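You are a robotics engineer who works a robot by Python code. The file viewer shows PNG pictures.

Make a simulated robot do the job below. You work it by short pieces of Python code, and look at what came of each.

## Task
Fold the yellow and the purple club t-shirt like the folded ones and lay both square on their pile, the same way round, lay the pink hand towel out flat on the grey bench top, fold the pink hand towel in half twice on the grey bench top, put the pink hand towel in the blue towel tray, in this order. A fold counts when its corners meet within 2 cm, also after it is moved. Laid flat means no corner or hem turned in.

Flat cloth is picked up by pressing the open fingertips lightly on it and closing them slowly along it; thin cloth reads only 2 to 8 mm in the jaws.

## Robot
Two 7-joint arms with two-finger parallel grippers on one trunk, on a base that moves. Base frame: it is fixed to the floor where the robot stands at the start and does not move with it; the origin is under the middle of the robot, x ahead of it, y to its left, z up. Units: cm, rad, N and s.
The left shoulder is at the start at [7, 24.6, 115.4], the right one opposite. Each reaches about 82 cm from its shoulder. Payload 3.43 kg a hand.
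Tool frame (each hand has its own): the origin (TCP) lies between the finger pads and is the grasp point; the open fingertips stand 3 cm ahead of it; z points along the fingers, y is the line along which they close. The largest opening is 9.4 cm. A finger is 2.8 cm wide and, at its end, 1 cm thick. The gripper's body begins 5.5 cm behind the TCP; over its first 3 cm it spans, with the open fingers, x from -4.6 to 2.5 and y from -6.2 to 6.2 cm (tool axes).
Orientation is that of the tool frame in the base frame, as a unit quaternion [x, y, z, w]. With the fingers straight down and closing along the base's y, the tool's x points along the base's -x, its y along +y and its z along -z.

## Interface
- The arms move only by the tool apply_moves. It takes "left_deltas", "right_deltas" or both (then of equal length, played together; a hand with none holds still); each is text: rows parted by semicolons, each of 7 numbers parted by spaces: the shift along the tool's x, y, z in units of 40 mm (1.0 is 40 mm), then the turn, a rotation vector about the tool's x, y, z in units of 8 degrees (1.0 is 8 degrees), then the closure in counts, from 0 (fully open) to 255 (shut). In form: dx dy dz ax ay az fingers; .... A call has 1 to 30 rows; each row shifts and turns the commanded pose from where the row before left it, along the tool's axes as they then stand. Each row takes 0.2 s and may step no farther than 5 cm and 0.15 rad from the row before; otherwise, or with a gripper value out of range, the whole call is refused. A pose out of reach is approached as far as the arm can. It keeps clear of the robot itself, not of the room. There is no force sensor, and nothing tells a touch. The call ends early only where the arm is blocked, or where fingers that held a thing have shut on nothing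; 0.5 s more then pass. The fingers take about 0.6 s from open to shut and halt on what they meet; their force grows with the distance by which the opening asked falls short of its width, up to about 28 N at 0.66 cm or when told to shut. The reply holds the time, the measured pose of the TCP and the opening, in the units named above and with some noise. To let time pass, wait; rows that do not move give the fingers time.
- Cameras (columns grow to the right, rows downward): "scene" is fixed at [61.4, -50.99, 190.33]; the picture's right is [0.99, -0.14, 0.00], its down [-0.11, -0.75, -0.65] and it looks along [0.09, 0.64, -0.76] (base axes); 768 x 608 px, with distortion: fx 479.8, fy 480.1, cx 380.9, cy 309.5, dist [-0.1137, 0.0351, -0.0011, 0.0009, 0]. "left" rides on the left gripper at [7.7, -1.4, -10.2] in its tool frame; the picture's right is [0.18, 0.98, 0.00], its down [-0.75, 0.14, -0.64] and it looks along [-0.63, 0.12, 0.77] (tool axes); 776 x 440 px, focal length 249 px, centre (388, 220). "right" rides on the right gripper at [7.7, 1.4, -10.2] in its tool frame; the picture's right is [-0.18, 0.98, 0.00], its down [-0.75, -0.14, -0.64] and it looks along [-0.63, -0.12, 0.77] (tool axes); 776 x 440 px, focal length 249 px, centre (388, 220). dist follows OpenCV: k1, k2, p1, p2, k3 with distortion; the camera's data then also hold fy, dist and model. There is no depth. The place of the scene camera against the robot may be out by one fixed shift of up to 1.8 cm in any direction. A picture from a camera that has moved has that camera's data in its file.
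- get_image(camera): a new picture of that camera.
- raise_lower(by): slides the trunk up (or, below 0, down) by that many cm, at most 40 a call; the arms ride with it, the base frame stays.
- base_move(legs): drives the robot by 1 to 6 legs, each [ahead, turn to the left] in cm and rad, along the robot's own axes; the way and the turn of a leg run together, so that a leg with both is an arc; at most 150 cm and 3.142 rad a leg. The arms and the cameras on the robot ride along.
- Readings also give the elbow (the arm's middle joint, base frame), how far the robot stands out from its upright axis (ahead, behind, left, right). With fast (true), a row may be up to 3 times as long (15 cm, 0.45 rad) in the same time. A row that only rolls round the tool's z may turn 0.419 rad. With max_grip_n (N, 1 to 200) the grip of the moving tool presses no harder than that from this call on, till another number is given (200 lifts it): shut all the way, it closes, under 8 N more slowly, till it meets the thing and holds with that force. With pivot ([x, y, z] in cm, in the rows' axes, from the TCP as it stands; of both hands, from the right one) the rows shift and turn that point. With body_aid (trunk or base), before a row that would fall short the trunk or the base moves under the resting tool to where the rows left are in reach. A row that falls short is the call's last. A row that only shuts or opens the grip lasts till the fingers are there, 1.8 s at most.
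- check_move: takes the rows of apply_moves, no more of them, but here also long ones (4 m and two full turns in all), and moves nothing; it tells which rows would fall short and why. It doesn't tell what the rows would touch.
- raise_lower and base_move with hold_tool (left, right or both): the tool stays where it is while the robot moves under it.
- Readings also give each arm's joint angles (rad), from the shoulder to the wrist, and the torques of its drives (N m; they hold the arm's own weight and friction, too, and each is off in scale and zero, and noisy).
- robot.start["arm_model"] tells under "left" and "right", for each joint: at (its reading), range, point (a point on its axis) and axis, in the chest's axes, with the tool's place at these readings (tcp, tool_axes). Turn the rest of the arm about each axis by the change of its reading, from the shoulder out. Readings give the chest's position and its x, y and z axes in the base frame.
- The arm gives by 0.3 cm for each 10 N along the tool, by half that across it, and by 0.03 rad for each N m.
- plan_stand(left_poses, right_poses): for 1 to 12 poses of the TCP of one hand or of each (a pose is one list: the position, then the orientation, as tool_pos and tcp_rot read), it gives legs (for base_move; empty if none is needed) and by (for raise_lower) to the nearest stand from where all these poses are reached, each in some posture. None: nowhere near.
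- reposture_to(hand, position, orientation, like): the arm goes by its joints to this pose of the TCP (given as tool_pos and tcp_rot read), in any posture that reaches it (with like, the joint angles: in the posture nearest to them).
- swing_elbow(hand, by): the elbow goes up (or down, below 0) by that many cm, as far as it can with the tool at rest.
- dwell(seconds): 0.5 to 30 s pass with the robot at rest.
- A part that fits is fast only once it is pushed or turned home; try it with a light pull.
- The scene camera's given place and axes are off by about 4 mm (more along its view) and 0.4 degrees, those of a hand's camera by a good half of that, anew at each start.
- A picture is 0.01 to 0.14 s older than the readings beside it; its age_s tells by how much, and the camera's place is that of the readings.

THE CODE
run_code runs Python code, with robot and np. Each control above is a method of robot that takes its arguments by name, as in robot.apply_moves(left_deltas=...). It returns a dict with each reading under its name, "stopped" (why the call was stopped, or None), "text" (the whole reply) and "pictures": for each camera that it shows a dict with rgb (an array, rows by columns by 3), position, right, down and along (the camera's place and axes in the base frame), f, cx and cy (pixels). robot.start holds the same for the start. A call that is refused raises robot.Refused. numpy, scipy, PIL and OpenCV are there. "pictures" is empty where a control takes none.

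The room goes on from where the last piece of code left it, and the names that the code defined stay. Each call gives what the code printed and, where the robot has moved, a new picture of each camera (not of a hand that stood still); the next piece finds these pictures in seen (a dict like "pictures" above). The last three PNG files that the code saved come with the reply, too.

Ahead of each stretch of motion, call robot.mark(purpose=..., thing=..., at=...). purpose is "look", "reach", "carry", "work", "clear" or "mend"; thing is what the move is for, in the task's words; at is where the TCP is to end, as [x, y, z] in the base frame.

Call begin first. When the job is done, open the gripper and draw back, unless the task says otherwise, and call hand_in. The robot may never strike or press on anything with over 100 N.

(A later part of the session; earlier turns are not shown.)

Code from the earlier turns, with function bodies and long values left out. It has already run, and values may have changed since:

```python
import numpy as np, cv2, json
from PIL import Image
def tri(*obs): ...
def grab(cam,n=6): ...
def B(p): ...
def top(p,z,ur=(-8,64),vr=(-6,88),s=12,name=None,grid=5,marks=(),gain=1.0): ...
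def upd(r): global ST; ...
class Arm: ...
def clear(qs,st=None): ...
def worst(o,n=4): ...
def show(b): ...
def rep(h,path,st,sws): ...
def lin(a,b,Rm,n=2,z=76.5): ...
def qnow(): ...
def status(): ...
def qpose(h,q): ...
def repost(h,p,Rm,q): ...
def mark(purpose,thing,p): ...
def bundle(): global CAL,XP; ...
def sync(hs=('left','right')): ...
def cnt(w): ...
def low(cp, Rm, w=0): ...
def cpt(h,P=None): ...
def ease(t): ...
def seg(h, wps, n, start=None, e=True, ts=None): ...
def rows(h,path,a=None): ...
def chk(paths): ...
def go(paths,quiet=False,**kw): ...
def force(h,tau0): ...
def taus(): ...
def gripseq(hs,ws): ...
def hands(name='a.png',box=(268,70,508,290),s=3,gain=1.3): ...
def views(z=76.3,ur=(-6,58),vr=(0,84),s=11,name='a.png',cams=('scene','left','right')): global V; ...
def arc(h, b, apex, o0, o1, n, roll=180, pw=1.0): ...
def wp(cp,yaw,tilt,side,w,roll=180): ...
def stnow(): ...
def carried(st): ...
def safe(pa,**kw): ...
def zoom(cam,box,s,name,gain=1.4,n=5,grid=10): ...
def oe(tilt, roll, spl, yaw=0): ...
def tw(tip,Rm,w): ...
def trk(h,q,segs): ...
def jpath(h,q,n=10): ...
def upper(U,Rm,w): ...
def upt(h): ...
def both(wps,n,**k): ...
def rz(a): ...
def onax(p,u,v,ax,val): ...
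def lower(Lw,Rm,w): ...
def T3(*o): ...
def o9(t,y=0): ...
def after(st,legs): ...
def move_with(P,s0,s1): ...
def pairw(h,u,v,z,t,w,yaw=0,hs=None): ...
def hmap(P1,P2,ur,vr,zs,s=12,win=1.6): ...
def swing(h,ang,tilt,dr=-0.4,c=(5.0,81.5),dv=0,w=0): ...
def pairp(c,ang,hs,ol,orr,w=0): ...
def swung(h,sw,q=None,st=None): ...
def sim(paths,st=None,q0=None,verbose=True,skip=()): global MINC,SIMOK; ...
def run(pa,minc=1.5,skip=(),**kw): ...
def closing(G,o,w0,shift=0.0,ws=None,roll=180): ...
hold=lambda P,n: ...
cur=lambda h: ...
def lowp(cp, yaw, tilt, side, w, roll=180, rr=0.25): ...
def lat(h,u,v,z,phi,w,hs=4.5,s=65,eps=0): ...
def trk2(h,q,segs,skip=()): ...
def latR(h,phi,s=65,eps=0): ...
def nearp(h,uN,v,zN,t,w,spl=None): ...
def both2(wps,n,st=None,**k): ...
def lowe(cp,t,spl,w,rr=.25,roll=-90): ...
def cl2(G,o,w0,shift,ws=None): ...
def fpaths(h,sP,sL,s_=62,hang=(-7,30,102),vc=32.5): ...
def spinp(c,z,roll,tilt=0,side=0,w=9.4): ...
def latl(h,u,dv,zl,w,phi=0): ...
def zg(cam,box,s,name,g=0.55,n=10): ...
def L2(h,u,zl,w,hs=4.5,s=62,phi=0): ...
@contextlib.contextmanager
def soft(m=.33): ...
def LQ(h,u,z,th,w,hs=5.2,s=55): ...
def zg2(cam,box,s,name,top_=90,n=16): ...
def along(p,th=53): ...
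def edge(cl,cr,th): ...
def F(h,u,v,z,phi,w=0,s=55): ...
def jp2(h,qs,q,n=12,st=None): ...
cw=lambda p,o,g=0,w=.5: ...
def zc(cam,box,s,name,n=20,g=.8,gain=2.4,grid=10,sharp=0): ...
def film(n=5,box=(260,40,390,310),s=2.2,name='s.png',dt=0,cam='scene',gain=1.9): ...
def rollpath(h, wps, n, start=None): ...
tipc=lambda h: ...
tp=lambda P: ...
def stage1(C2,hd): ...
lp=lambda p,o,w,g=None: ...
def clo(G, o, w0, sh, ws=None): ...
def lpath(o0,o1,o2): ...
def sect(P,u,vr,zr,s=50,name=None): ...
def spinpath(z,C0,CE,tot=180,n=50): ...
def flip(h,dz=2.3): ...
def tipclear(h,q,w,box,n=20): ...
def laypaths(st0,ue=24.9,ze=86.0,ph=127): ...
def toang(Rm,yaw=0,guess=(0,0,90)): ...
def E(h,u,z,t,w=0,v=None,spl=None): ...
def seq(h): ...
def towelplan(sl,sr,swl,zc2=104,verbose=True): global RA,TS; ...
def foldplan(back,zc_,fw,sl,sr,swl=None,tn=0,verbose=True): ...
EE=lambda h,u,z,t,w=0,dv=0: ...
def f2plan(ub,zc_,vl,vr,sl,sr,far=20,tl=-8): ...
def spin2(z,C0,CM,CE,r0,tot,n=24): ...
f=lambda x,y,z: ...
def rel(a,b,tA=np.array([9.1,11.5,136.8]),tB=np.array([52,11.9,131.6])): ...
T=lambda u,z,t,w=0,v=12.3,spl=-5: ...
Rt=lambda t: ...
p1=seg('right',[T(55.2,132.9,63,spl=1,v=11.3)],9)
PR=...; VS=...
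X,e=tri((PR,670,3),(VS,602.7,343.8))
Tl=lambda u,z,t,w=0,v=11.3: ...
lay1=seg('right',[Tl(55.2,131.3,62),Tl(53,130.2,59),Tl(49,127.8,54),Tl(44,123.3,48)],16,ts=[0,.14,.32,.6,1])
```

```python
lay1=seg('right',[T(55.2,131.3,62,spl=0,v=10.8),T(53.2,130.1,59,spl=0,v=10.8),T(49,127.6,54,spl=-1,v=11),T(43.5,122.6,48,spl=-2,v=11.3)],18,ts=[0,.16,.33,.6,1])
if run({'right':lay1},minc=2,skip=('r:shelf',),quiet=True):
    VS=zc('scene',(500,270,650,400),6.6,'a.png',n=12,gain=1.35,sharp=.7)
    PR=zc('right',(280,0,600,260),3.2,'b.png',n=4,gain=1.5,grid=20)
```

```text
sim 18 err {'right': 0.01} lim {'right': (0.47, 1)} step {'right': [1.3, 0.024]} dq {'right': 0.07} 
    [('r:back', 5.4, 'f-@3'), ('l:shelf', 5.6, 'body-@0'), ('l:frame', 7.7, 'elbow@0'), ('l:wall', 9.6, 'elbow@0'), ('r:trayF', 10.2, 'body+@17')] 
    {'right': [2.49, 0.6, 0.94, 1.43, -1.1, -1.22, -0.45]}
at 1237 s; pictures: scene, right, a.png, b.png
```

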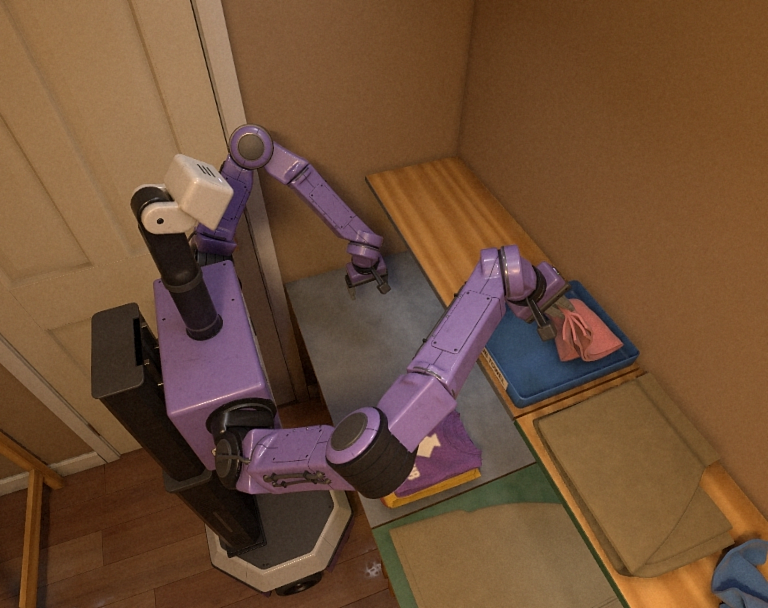

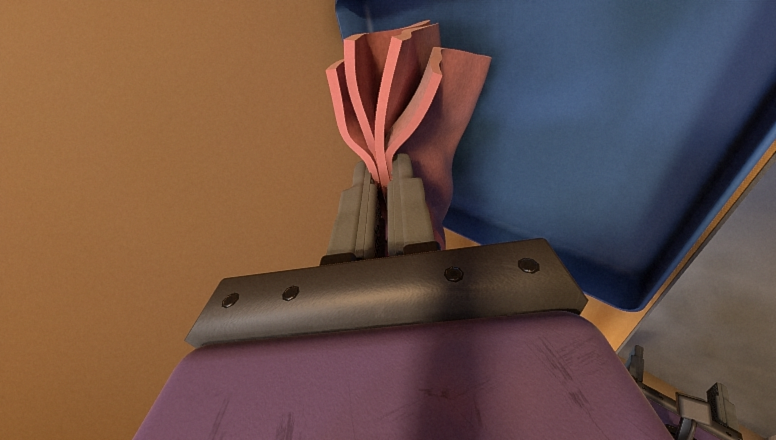

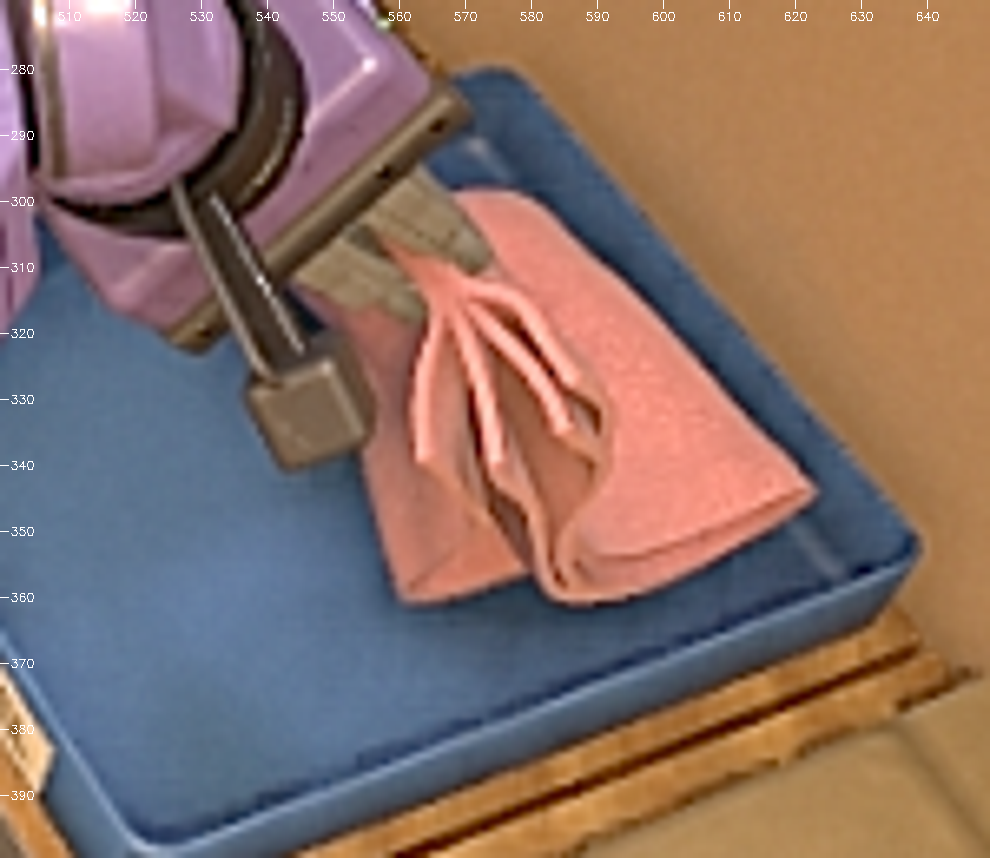

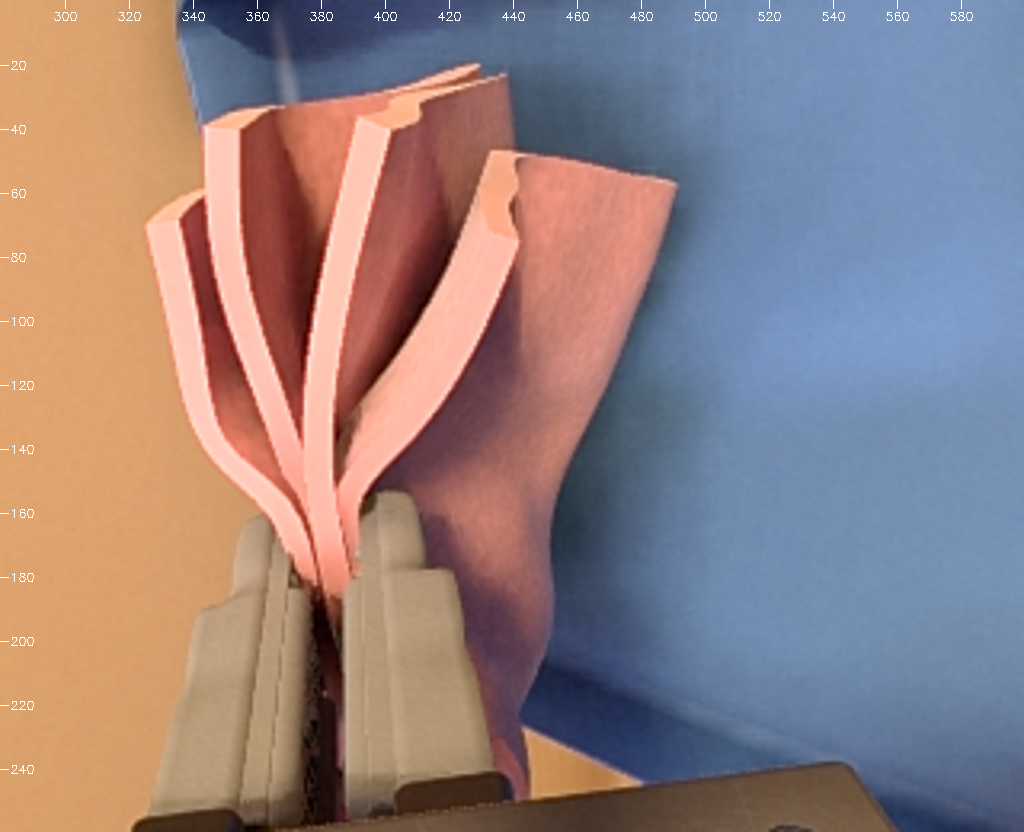

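```python
P={}
for nm,a,b in(('L1 corner',(437,73),(564,339.5)),('L1 kink',(437,47),(574,349)),('L1 floor',(490,57),(561,360)),('L2 corner',(396,38),(575,340)),('L2 floor',(438,23),(585,360)),('L3 corner',(349,39),(585.5,335)),('L4 corner',(331,70),(587,329))):
    X,e=tri((PR,*a),(VS,*b)); P[nm]=B(X); print(nm,P[nm].round(1),e)
L=np.linalg.norm(P['L1 corner']-P['L1 kink'])+np.linalg.norm(P['L1 floor']-P['L1 kink']); print('L1 midpoint at',P['L1 floor'][0]+22.3-L*1.05)
print('top far corner',[onax(VS,623,343.5,2,z).round(1) for z in(112.5,113.2)],'spine end',onax(VS,577,299,2,113.5).round(1))
def fingers(Pz):
    # outline of the lower finger and of the body's lower front corner, (u,z)
    p,Rm,w=Pz; w=max(w,1.0); n=Rm[:,1]*np.sign(Rm[2,1]); tip=p+3*Rm[:,2]
    return np.array([tip-n*(w/2+t)-Rm[:,2]*d for d,t in((0,0),(0,1),(2,1.2),(2.01,1.7),(5,2.0),(8.5,2.2))]+[tip-n*6.2-Rm[:,2]*8.5])
for u,z,t in((38.5,117.5,38),(35.5,114.5,25),(34.2,112.8,15),(33.6,112.6,12)):
    o=fingers(T(u,z,t,0,spl=-3,v=11.7)); print((u,z,t),'u at rim height',np.interp(114.6,o[1:6,2],o[1:6,0]).round(1),'lowest',o[:,2].min().round(1),'body',o[-1,[0,2]].round(1))
```

```text
L1 corner [ 40.3   6.  121. ] [0.09, 0.09]
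L1 kink [ 43.7   5.6 116.8] [0.05, 0.05]
L1 floor [ 44.1   7.3 110.4] [0.0, 0.0]
L2 corner [ 41.1   4.5 122.4] [0.07, 0.07]
L2 floor [ 47.4   4.7 112.2] [0.05, 0.05]
L3 corner [ 42.7   4.2 123.4] [0.06, 0.06]
L4 corner [ 43.3   5.  124.1] [0.2, 0.2]
L1 midpoint at 53.68936182019518
top far corner [array([ 57.1,   5. , 112.5]), array([ 56.5,   4.7, 113.2])] spine end [ 54.5  17.9 113.5]
(38.5, 117.5, 38) u at rim height 37.3 lowest 116.6 body [ 28.4 120.4]
(35.5, 114.5, 25) u at rim height 33.7 lowest 113.9 body [ 26.3 119.6]
(34.2, 112.8, 15) u at rim height 31.4 lowest 112.4 body [ 26.  119.4]
(33.6, 112.6, 12) u at rim height 30.9 lowest 112.3 body [ 25.8 119.6]
at 1237 s; pictures: none, as the robot has not moved
```

```python
lay2=seg('right',[T(39,119.2,56,spl=-3,v=11.5),T(34.3,116.9,68,spl=-3,v=11.7)],13)
for Pz in lay2[::3]+lay2[-1:]:
    o=fingers(Pz); print(np.interp(29.8,o[1:,0][::-1][1:],o[1:,2][::-1][1:]).round(1),o[-1,[0,2]].round(1),end=' | ')
if run({'right':lay2},minc=1.5,skip=('r:shelf',),quiet=True):
    VS=zc('scene',(470,275,650,410),5.8,'a.png',n=12,gain=1.35,sharp=.7)
    PR=zc('right',(280,0,560,260),3.6,'b.png',n=6,gain=1.6,g=.7,grid=20)
```

```text
125.9 [ 32.7 123.3] | 123.7 [ 30.6 120.9] | 121.0 [ 27.9 118.1] | 117.6 [ 25.5 115.6] | 116.1 [ 24.1 114.3] | 116.1 [ 24.1 114.3] | sim 13 err {'right': 0} lim {'right': (0.25, 1)} step {'right': [1.2, 0.04]} dq {'right': 0.09} 
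    [('r:trayF', 0.7, 'f+@12'), ('l:shelf', 5.6, 'body-@0'), ('l:frame', 7.7, 'elbow@0'), ('r:trayL', 7.9, 'body+@9'), ('r:trayR', 8.1, 'cam@9')] 
    {'right': [2.72, 0.89, 0.73, 2.19, -1.89, -1.15, 0.28]}
NOT RUN: clearance/limits
at 1237 s; pictures: none, as the robot has not moved
```

```python
lay2=seg('right',[T(39,119.4,56,spl=-3,v=11.5),T(34.4,117.4,67,spl=-3,v=11.7)],13)
if run({'right':lay2},minc=1.1,skip=('r:shelf',),quiet=True):
    VS=zc('scene',(470,275,650,410),5.8,'a.png',n=12,gain=1.35,sharp=.7)
    PR=zc('right',(280,0,560,260),3.6,'b.png',n=6,gain=1.6,g=.7,grid=20)
```

```text
sim 13 err {'right': 0} lim {'right': (0.24, 1)} step {'right': [1.2, 0.038]} dq {'right': 0.08} 
    [('r:trayF', 1.2, 'f+@12'), ('l:shelf', 5.6, 'body-@0'), ('l:frame', 7.7, 'elbow@0'), ('r:trayL', 8.1, 'body+@9'), ('r:trayR', 8.4, 'cam@9')] 
    {'right': [2.73, 0.88, 0.74, 2.17, -1.84, -1.14, 0.24]}
at 1240 s; pictures: scene, right, a.png, b.png
```

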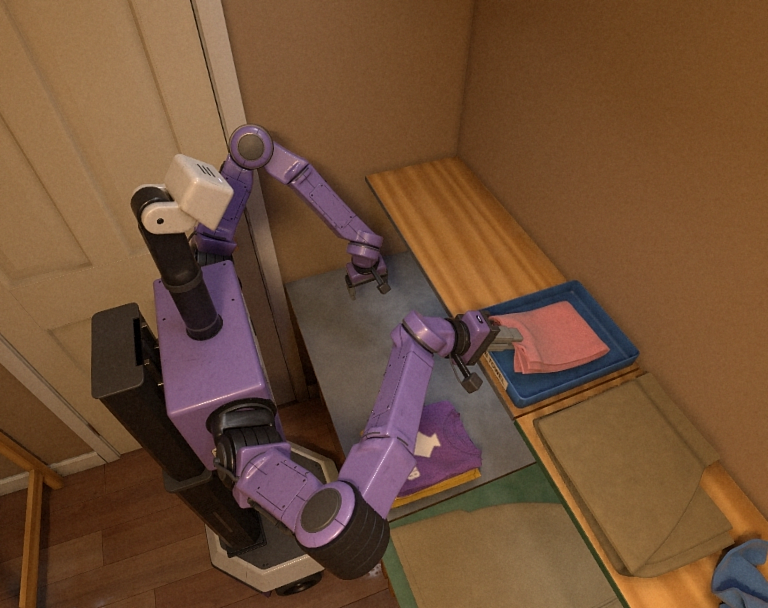

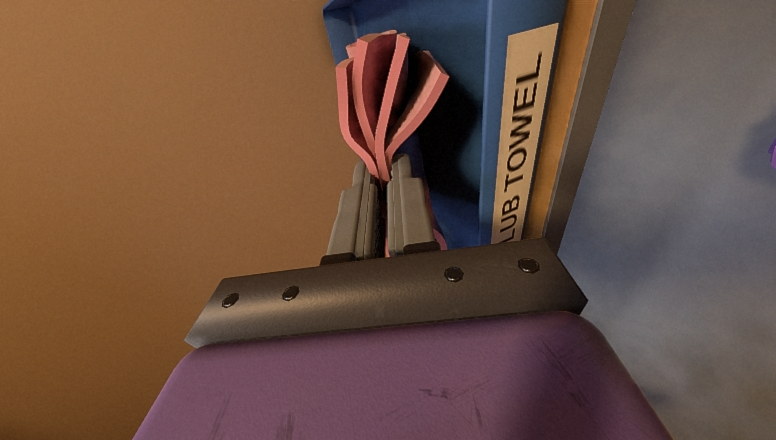

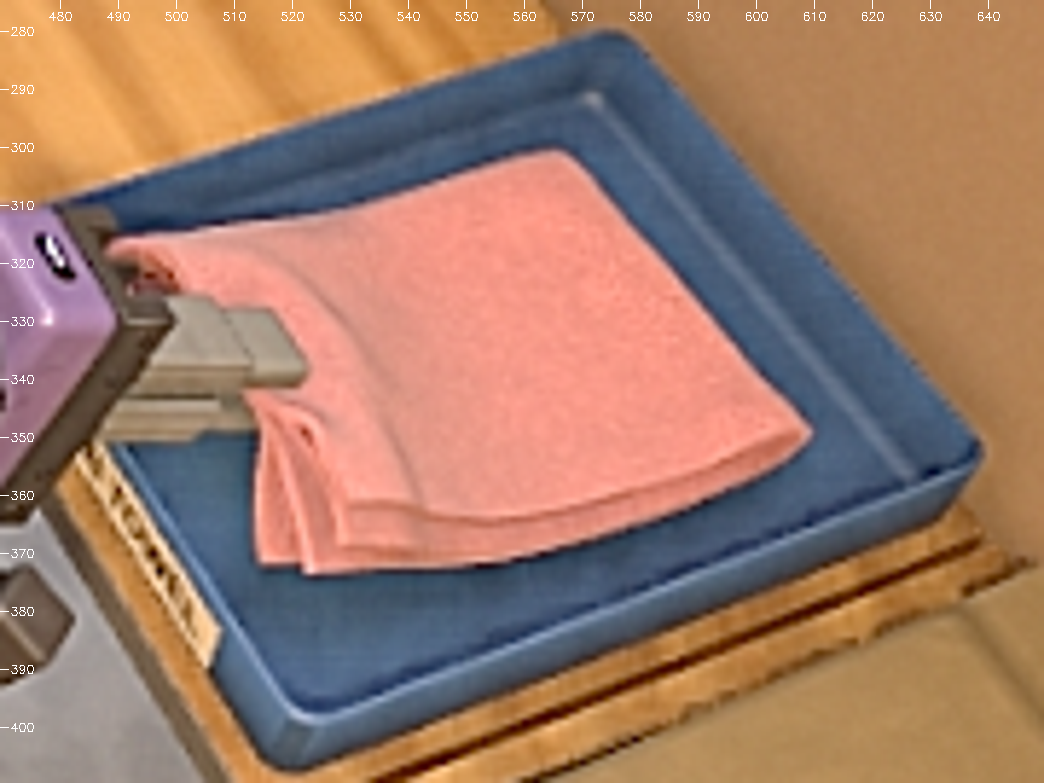

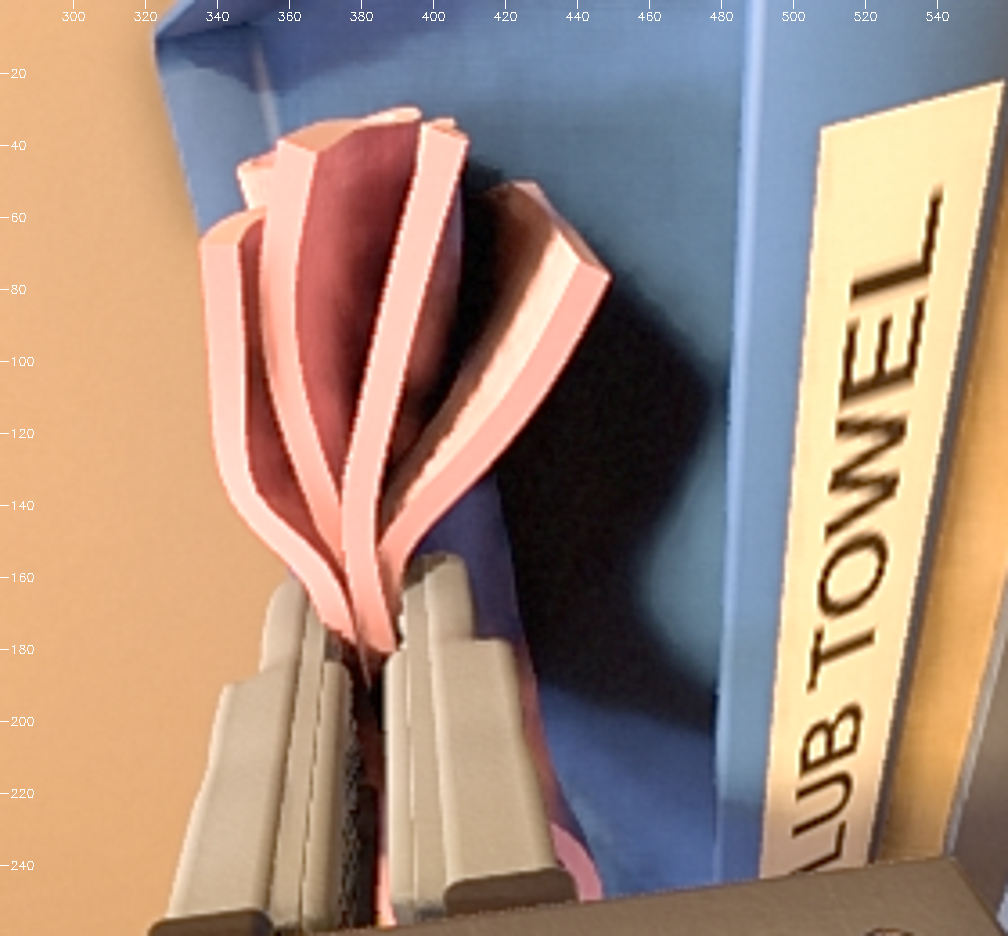

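```python
for nm,a,b in(('L4',(341,68),(529,360.5)),('L3',(362,40),(528,368.5)),('L2',(403,37),(522,373)),('L1',(444,75),(514.5,371.5)),('far top',(346,46),(609,349)),('spine near',(440,240),(488,317))):
    X,e=tri((PR,*a),(VS,*b)); print(nm,B(X).round(1),e)
print('spine far',onax(VS,567,301,2,113.3).round(1),onax(VS,572,304,2,112.5).round(1),'spine near',[onax(VS,488,317,2,z).round(1) for z in(117,118,119)])
print('L1 edge',[onax(PR,412,57,2,z).round(1) for z in(110.7,111.5)])
```

```text
L4 [ 33.2   5.6 118.6] [0.04, 0.04]
L3 [ 32.7   4.7 117.6] [0.04, 0.04]
L2 [ 31.9   4.9 116.2] [0.03, 0.03]
L1 [ 31.7   6.5 114.6] [0.06, 0.06]
far top [ 53.3   5.  112.8] [0.15, 0.15]
spine near [ 34.5  19.8 113.6] [0.82, 0.82]
spine far [ 52.3  18.4 113.3] [ 53.4  17.7 112.5] spine near [array([ 32.1,  18.2, 117. ]), array([ 31.5,  17.6, 118. ]), array([ 30.9,  16.9, 119. ])]
L1 edge [array([ 42.4,   6.6, 110.7]), array([ 40.8,   6.5, 111.5])]
at 1240 s; pictures: none, as the robot has not moved
```

```python
Tf=lambda u,z,t,w=0:T(u,z,t,w,spl=-3,v=11.6)
d1=seg('right',[Tf(34.5,115.8,50),Tf(34.55,114.2,36),Tf(34.5,113.1,28)],12)
R28=d1[-1][1]; n=R28[:,1]*np.sign(R28[2,1]); zt=R28[:,2]; Lw=np.array([34.5,11.6,113.1])-n*.5
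d2=seg('right',[lower(Lw-n*.15,R28,3.2)],4,start=(d1[-1][0],R28,1.0),e=False)
d3=seg('right',[lower(Lw-n*.25-zt*2.6,R28,3.4),lower(Lw-zt*7+[0,0,1],oe(30,-90,-3),4)],10,start=d2[-1],ts=[0,.5,1])
for Pz in (d1+d2+d3)[::2]:
    o=fingers(Pz); oo=o[1:6]; print(np.interp(30.0,oo[::-1,0],oo[::-1,2]).round(1),end=' ')
print()
with soft(): sim({'right':d1+d2+d3},skip=('r:shelf',))
```

```text
116.7 116.6 116.5 116.4 116.3 116.3 116.2 116.1 115.9 115.9 116.3 117.9 119.0 
sim 26 err {'right': 0.01} lim {'right': (0.26, 1)} step {'right': [1.3, 0.076]} dq {'right': 0.12} 
    [('r:trayF', 0.8, 'f+@11'), ('l:shelf', 5.6, 'body-@0'), ('l:frame', 7.7, 'elbow@0'), ('r:trayL', 8.2, 'body+@11'), ('r:trayR', 8.4, 'cam@11')] 
    {'right': [2.68, 0.64, 0.89, 1.6, -0.68, -1.58, -0.35]}
at 1240 s; pictures: none, as the robot has not moved
```

```python
mark('carry','pink hand towel',d1[-1][0])
if run({'right':d1},minc=.6,skip=('r:shelf',),quiet=True):
    VS=zc('scene',(470,275,650,410),5.8,'c.png',n=6,gain=1.35,sharp=.7)
    mark('clear','pink hand towel',d3[-1][0])
    if run({'right':d2+d3},minc=.6,skip=('r:shelf',)):
        VS=zc('scene',(470,275,650,410),5.8,'a.png',n=16,gain=1.35,sharp=.7)
        PR=zc('right',(240,0,520,260),3.6,'b.png',n=6,gain=1.6,g=.7,grid=20)
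```

```text
sim 12 err {'right': 0} lim {'right': (0.26, 1)} step {'right': [0.4, 0.076]} dq {'right': 0.12} 
    [('r:trayF', 0.8, 'f+@11'), ('l:shelf', 5.6, 'body-@0'), ('l:frame', 7.7, 'elbow@0'), ('r:trayL', 8.2, 'body+@11'), ('r:trayR', 8.4, 'cam@11')] 
    {'right': [2.56, 0.67, 0.84, 1.68, -0.83, -1.43, -0.35]}
sim 14 err {'right': 0.01} lim {'right': (0.29, 1)} step {'right': [1.3, 0.009]} dq {'right': 0.02} 
    [('r:trayF', 0.9, 'f+@0'), ('l:shelf', 5.6, 'body-@0'), ('l:frame', 7.6, 'elbow@0'), ('r:trayL', 8.2, 'body+@0'), ('r:trayR', 8.5, 'cam@0')] 
    {'right': [2.68, 0.64, 0.89, 1.6, -0.68, -1.58, -0.35]}
err {'right': ([-0.03, 0.08, 0.03], 0.005)}
t 1246.4 stopped None chest [-24.9  32.9 113. ] 0.8
  left tip [19.85 56.3  91.03] z [ 0.08  0.2  -0.98] grip 7.98 q [ 2.6   0.34  0.37  2.09  1.87  1.   -0.91] sw 2.72 elb [ -2.  67. 135.]
  right tip [ 32.47  12.04 121.06] z [ 0.5  -0.05 -0.87] grip 3.98 q [ 2.68  0.64  0.89  1.6  -0.68 -1.58 -0.34] sw 2.22 elb [ -5.  -7. 134.]
   [('l:shelf', 5.6, 'body-'), ('l:frame', 7.7, 'elbow'), ('r:trayF', 8.7, 'f+'), ('l:wall', 9.6, 'elbow'), ('l:handle', 12.4, 'sh')]
at 1246 s; pictures: scene, right, c.png, a.png, b.png
```

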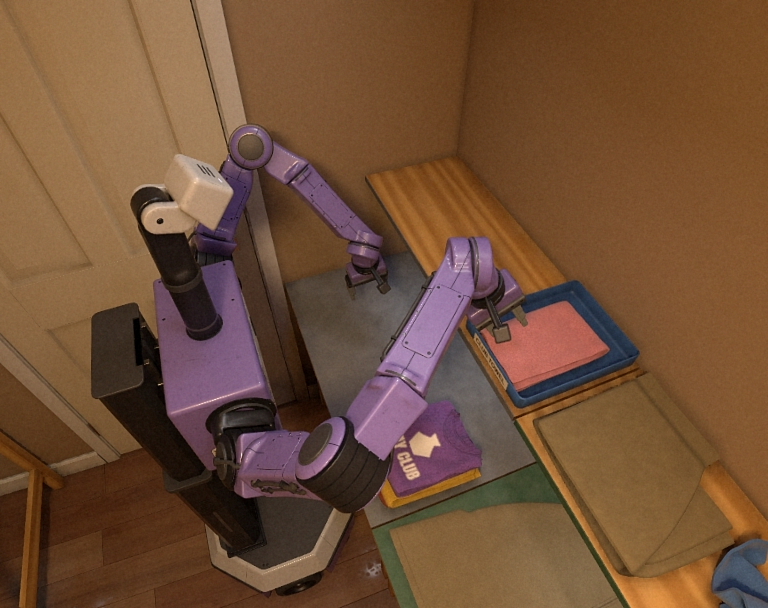

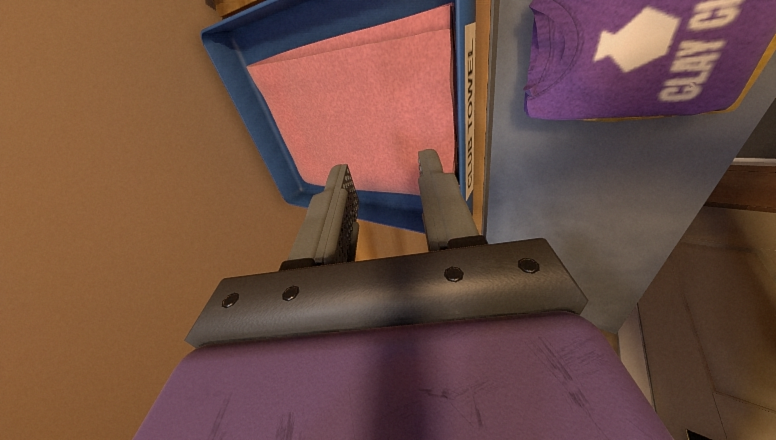

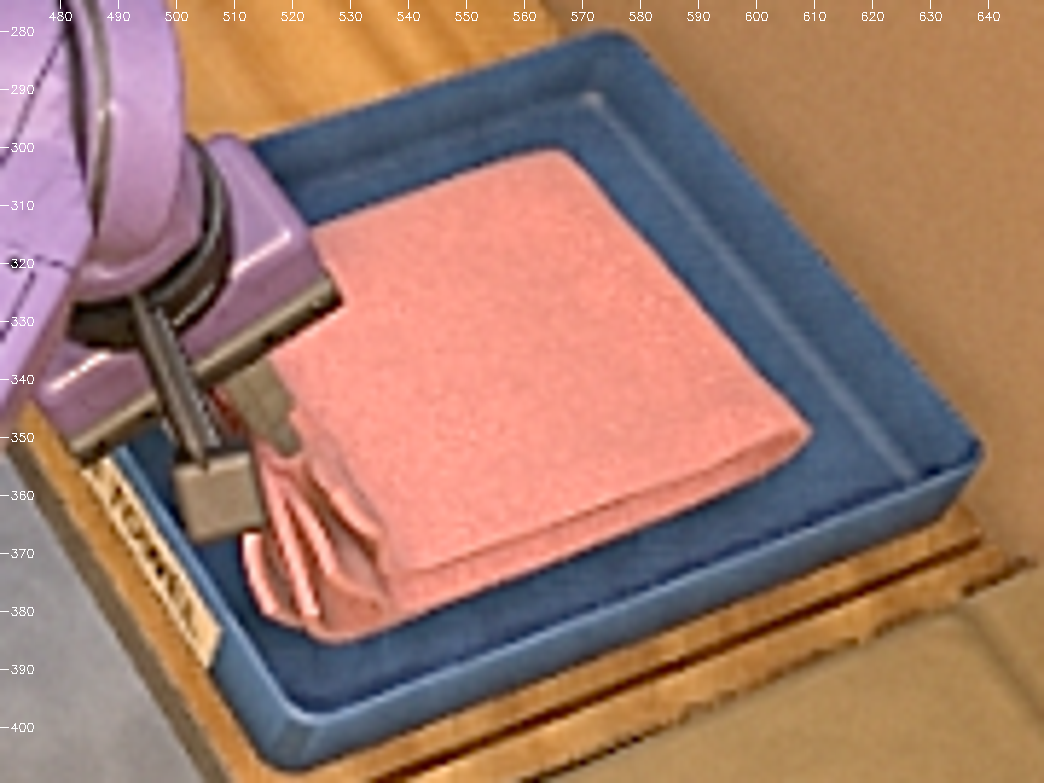

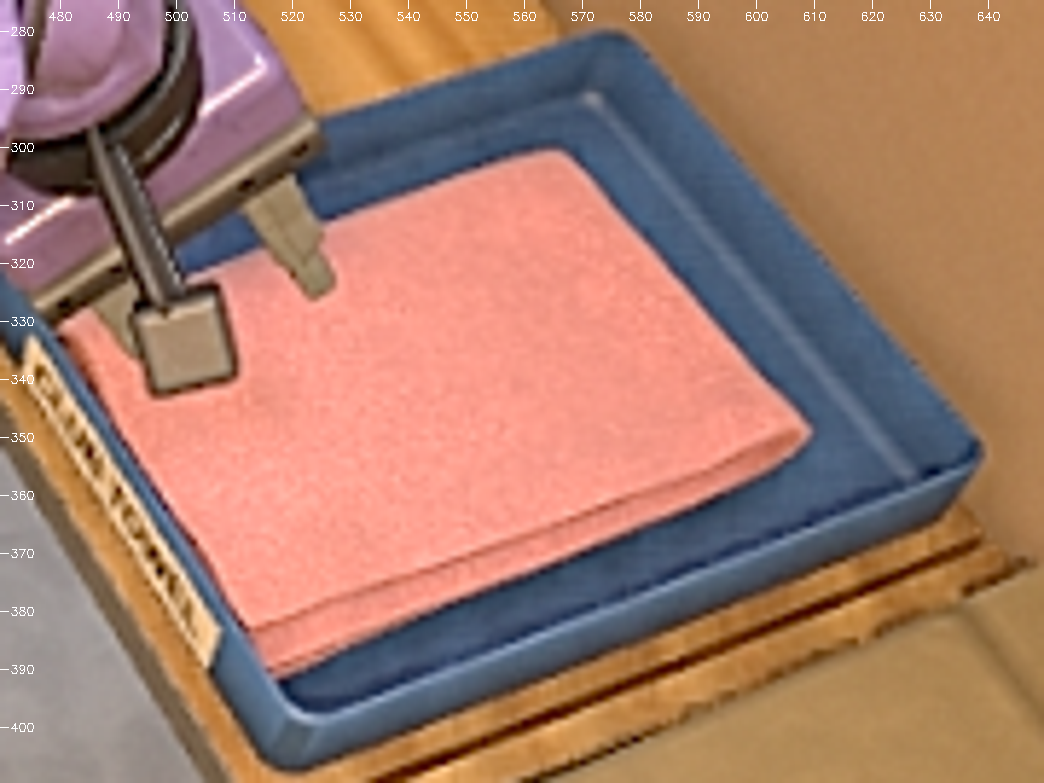

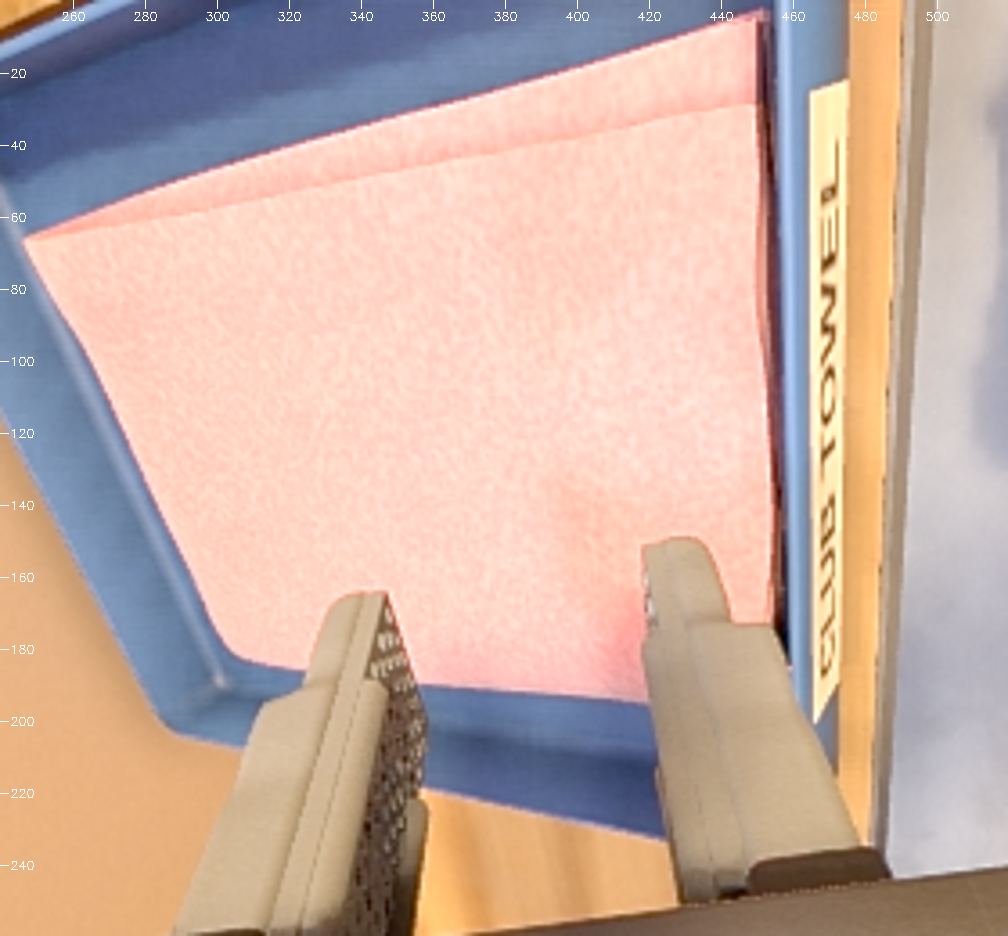

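```python
VS=zc('scene',(500,360,560,405),17,'a.png',n=40,gain=1.25,sharp=1.3,g=1.0,grid=5)
PR=zc('right',(400,0,480,70),13,'b.png',n=30,gain=1.5,g=.75,grid=5)
print(B(PR['position']).round(1))
for nm,a,b in(('L4',(450,28),(513,383)),('L3',(450.5,2),(517,390)),('far top',(246,66),(609,349))):
    X,e=tri((PR,*a),(VS,*b)); print(nm,B(X).round(2),e)
print([onax(PR,450,28,2,z).round(2) for z in(112.0,112.3)],[onax(PR,450.5,2,2,z).round(2) for z in(111.5,111.8)])
top(PR,112,(28,58),(0,24),30,'c.png',grid=2,gain=.85)
```

```text
[ 24.4   5.  132.1]
L4 [ 31.38   5.6  111.99] [0.06, 0.06]
L3 [ 31.54   4.26 111.41] [0.11, 0.11]
far top [ 53.37   4.96 112.81] [0.15, 0.15]
[array([ 31.32,   5.62, 112.  ]), array([ 31.22,   5.61, 112.3 ])] [array([ 31.41,   4.3 , 111.5 ]), array([ 31.31,   4.31, 111.8 ])]
at 1246 s; pictures: a.png, b.png, c.png
```

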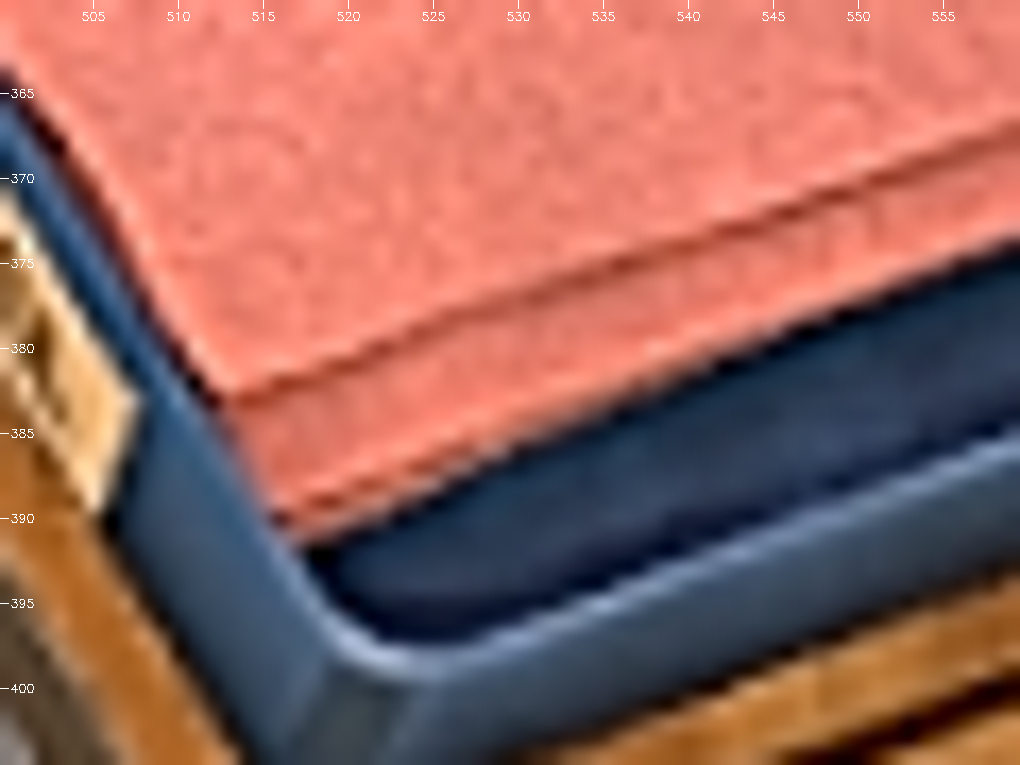

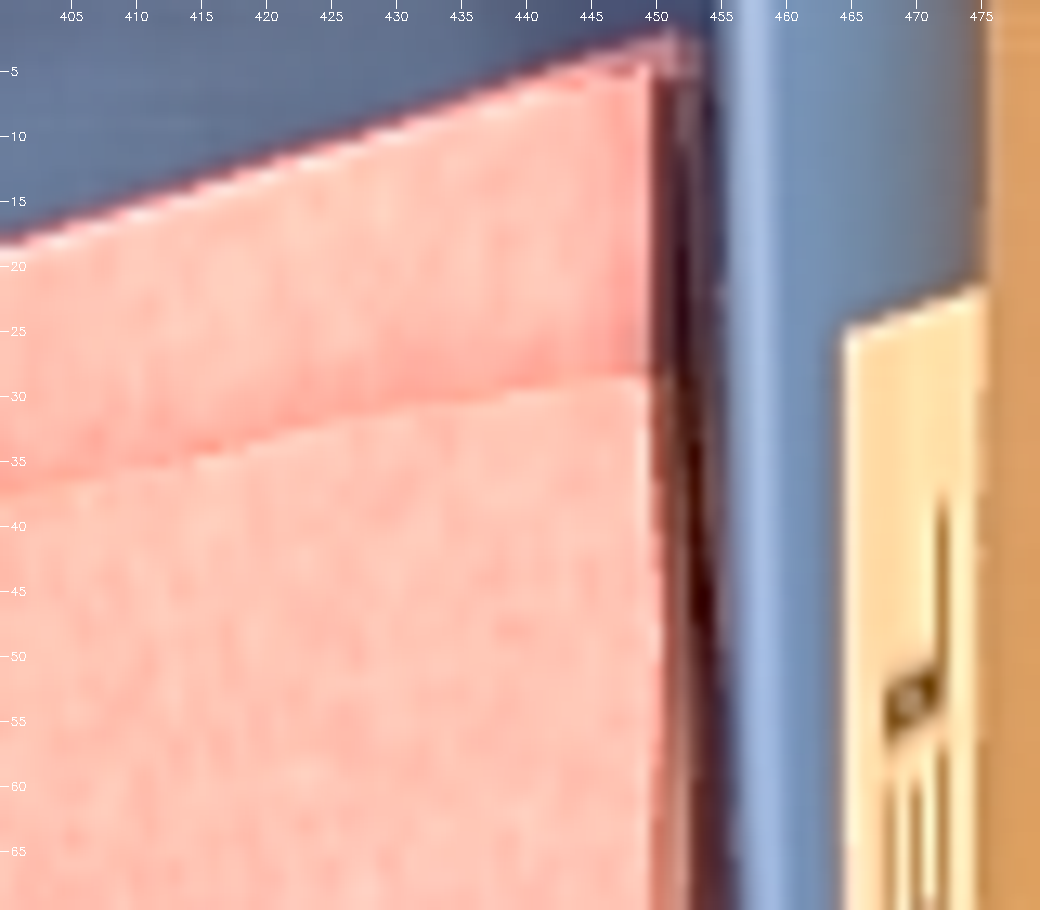

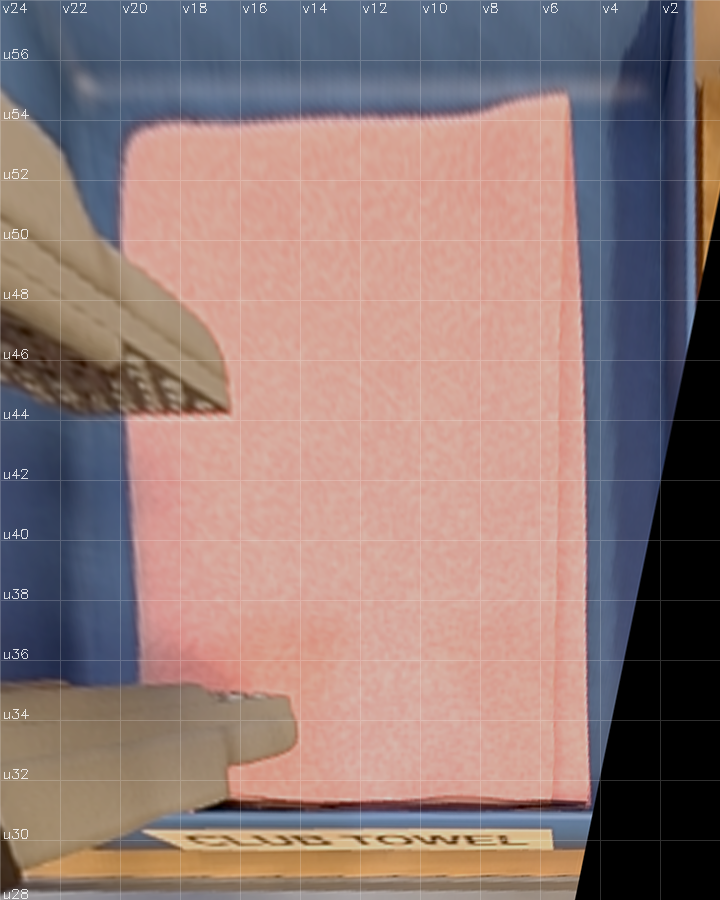

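```python
PR=zc('right',(438,0,466,110),1,'b.png',n=80,gain=2.6,g=.6,grid=0)
a=PR['rgb'][0:110,438:466]
im=Image.fromarray(a).resize((28*30,110*9),Image.BICUBIC); A=np.array(im)
for y in range(0,110,10): cv2.putText(A,'%d v%.1f'%(y,onax(PR,454,y,2,110.8)[1]),(2,y*9+8),0,.5,(0,0,0),1)
for x in range(440,466,2): cv2.putText(A,str(x),((x-438)*30,980),0,.45,(255,255,255),1)
Image.fromarray(A).save('b.png')
print([onax(PR,x,22,2,110.75).round(2) for x in(453,454,455,456)])
```

```text
[array([ 31.53,   5.36, 110.75]), array([ 31.46,   5.37, 110.75]), array([ 31.39,   5.39, 110.75]), array([ 31.32,   5.4 , 110.75])]
at 1246 s; pictures: b.png
```

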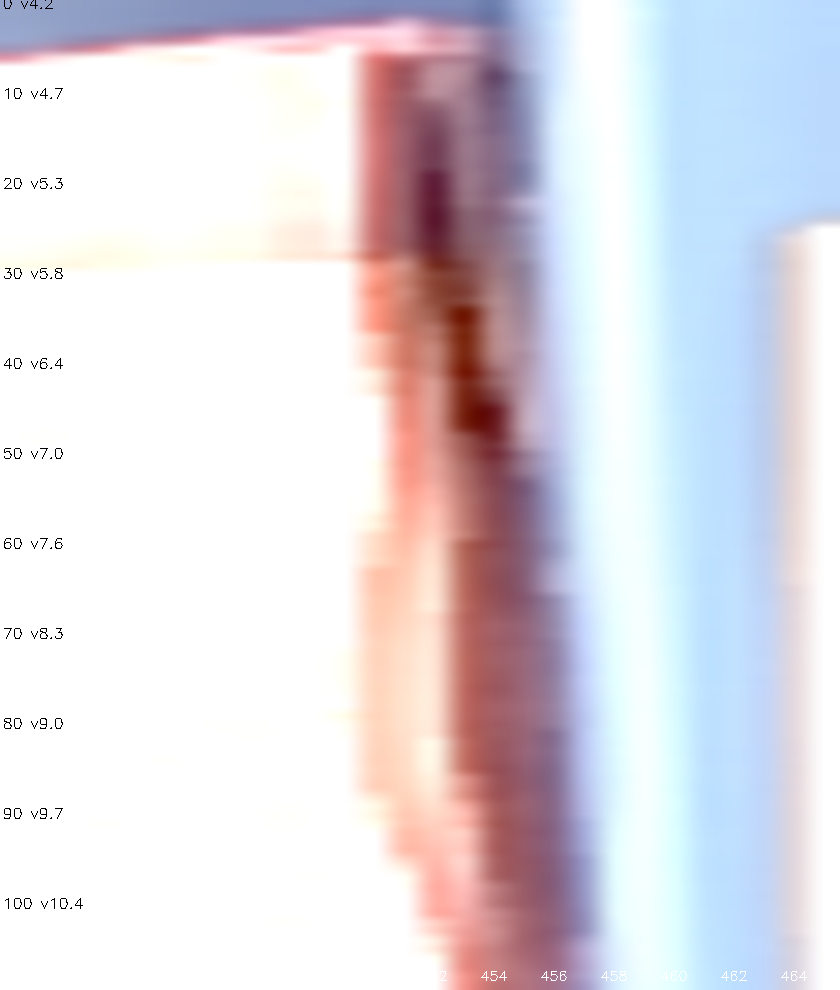

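```python
pa=seg('right',[T(33.2,127,27,9.2,spl=-3,v=13)],8)
mark('clear','pink hand towel',pa[-1][0])
if run({'right':pa},minc=3,quiet=True):
    PR=zc('right',(300,0,520,200),4,'a.png',n=60,gain=1.5,g=.7,grid=20); print(B(PR['position']).round(1))
    top(PR,111.0,(29,35),(2,12),110,'b.png',grid=1,gain=1.25)
```

```text
sim 8 err {'right': 0.01} lim {'right': (0.29, 1)} step {'right': [1.0, 0.009]} dq {'right': 0.05} 
    [('l:shelf', 5.6, 'body-@0'), ('l:frame', 7.7, 'elbow@0'), ('r:trayF', 9.2, 'f+@0'), ('l:wall', 9.6, 'elbow@0'), ('l:handle', 12.4, 'sh@0')] 
    {'right': [2.66, 0.49, 0.93, 1.31, -0.46, -1.78, -0.4]}
[ 25.7   6.  138.5]
at 1249 s; pictures: scene, right, a.png, b.png
```

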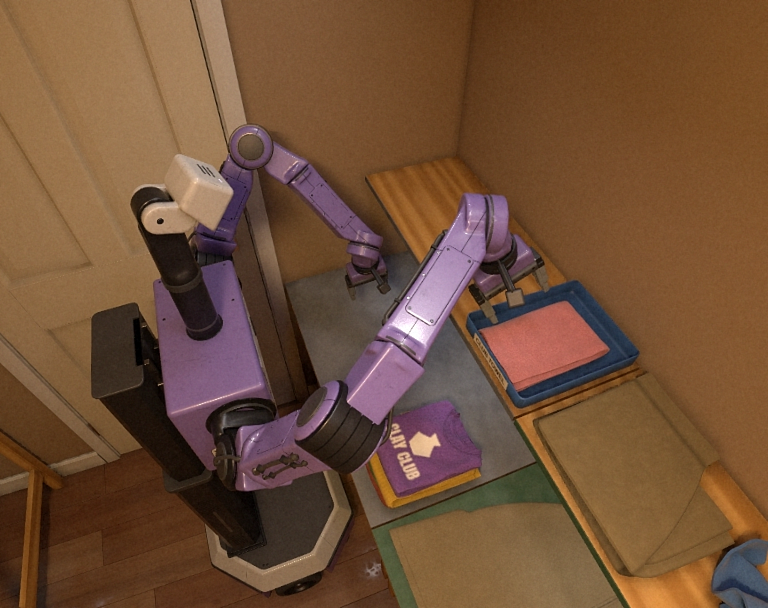

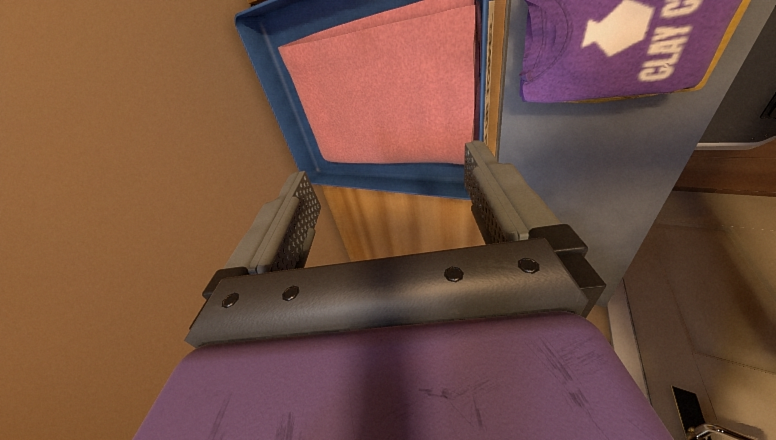

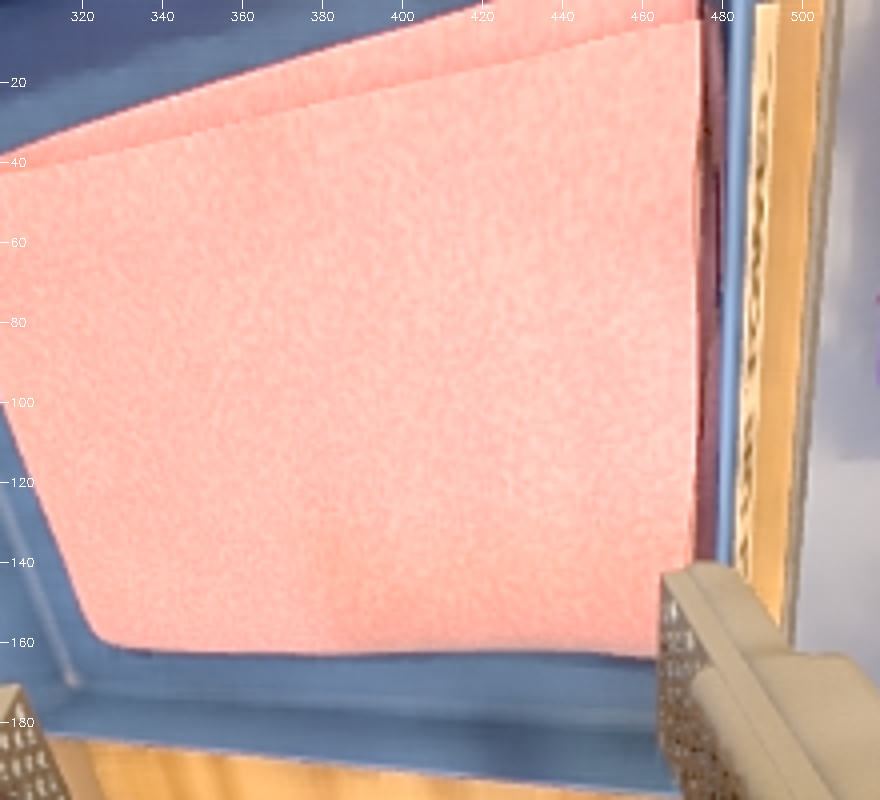

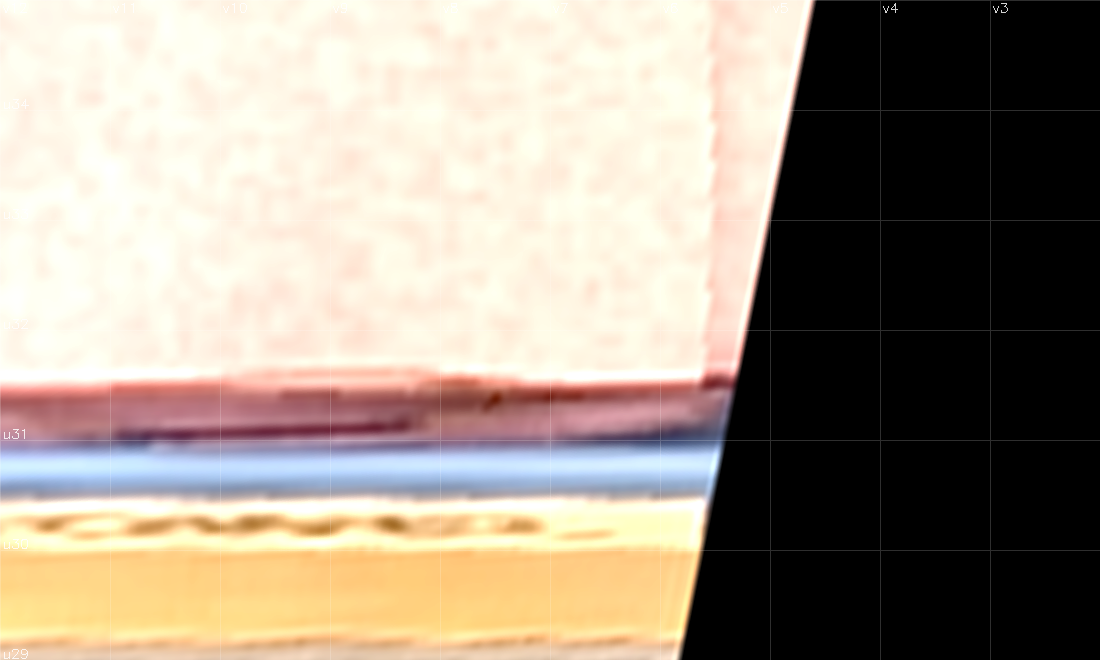

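```python
s0=stnow(); print([worst(clear(qnow(),after(s0,[[x,0]])),2) for x in(-8,-16,-25)])
mark('clear','pink hand towel',[7,13,129.7])
upd(robot.base_move(legs=[[-25,0]])); upd(robot.dwell(seconds=2)); sync(); status()
VS=zc('scene',(340,260,660,530),3.4,'a.png',n=16,gain=1.3,sharp=.5,grid=0)
p0=robot.start['pictures']['scene']['rgb']; p1=grab('scene',6)['rgb']
Image.fromarray(np.hstack([p0,p1])).save('b.png')
```

```text
[[('l:frame', 7.8, 'elbow'), ('l:wall', 9.7, 'elbow')], [('l:frame', 9.5, 'elbow'), ('l:wall', 9.8, 'elbow')], [('l:wall', 10.0, 'elbow'), ('l:frame', 15.0, 'elbow')]]
t 1252.8 stopped None chest [-50.   32.5 113. ] 0.8
  left tip [-5.22 56.   91.04] z [ 0.08  0.2  -0.98] grip 7.98 q [ 2.6   0.34  0.37  2.09  1.87  1.   -0.91] sw 2.72 elb [-27.  66. 135.]
  right tip [  8.19  12.79 127.05] z [ 0.45 -0.05 -0.89] grip 9.18 q [ 2.67  0.48  0.92  1.31 -0.45 -1.77 -0.4 ] sw 2.29 elb [-29.  -3. 136.]
   [('l:wall', 9.9, 'elbow'), ('l:frame', 15.1, 'elbow'), ('l:handle', 16.6, 'box'), ('l:chest', 20.1, 'elbow'), ('r:chest', 21.4, 'elbow')]
at 1253 s; pictures: scene, right, left, a.png, b.png
```

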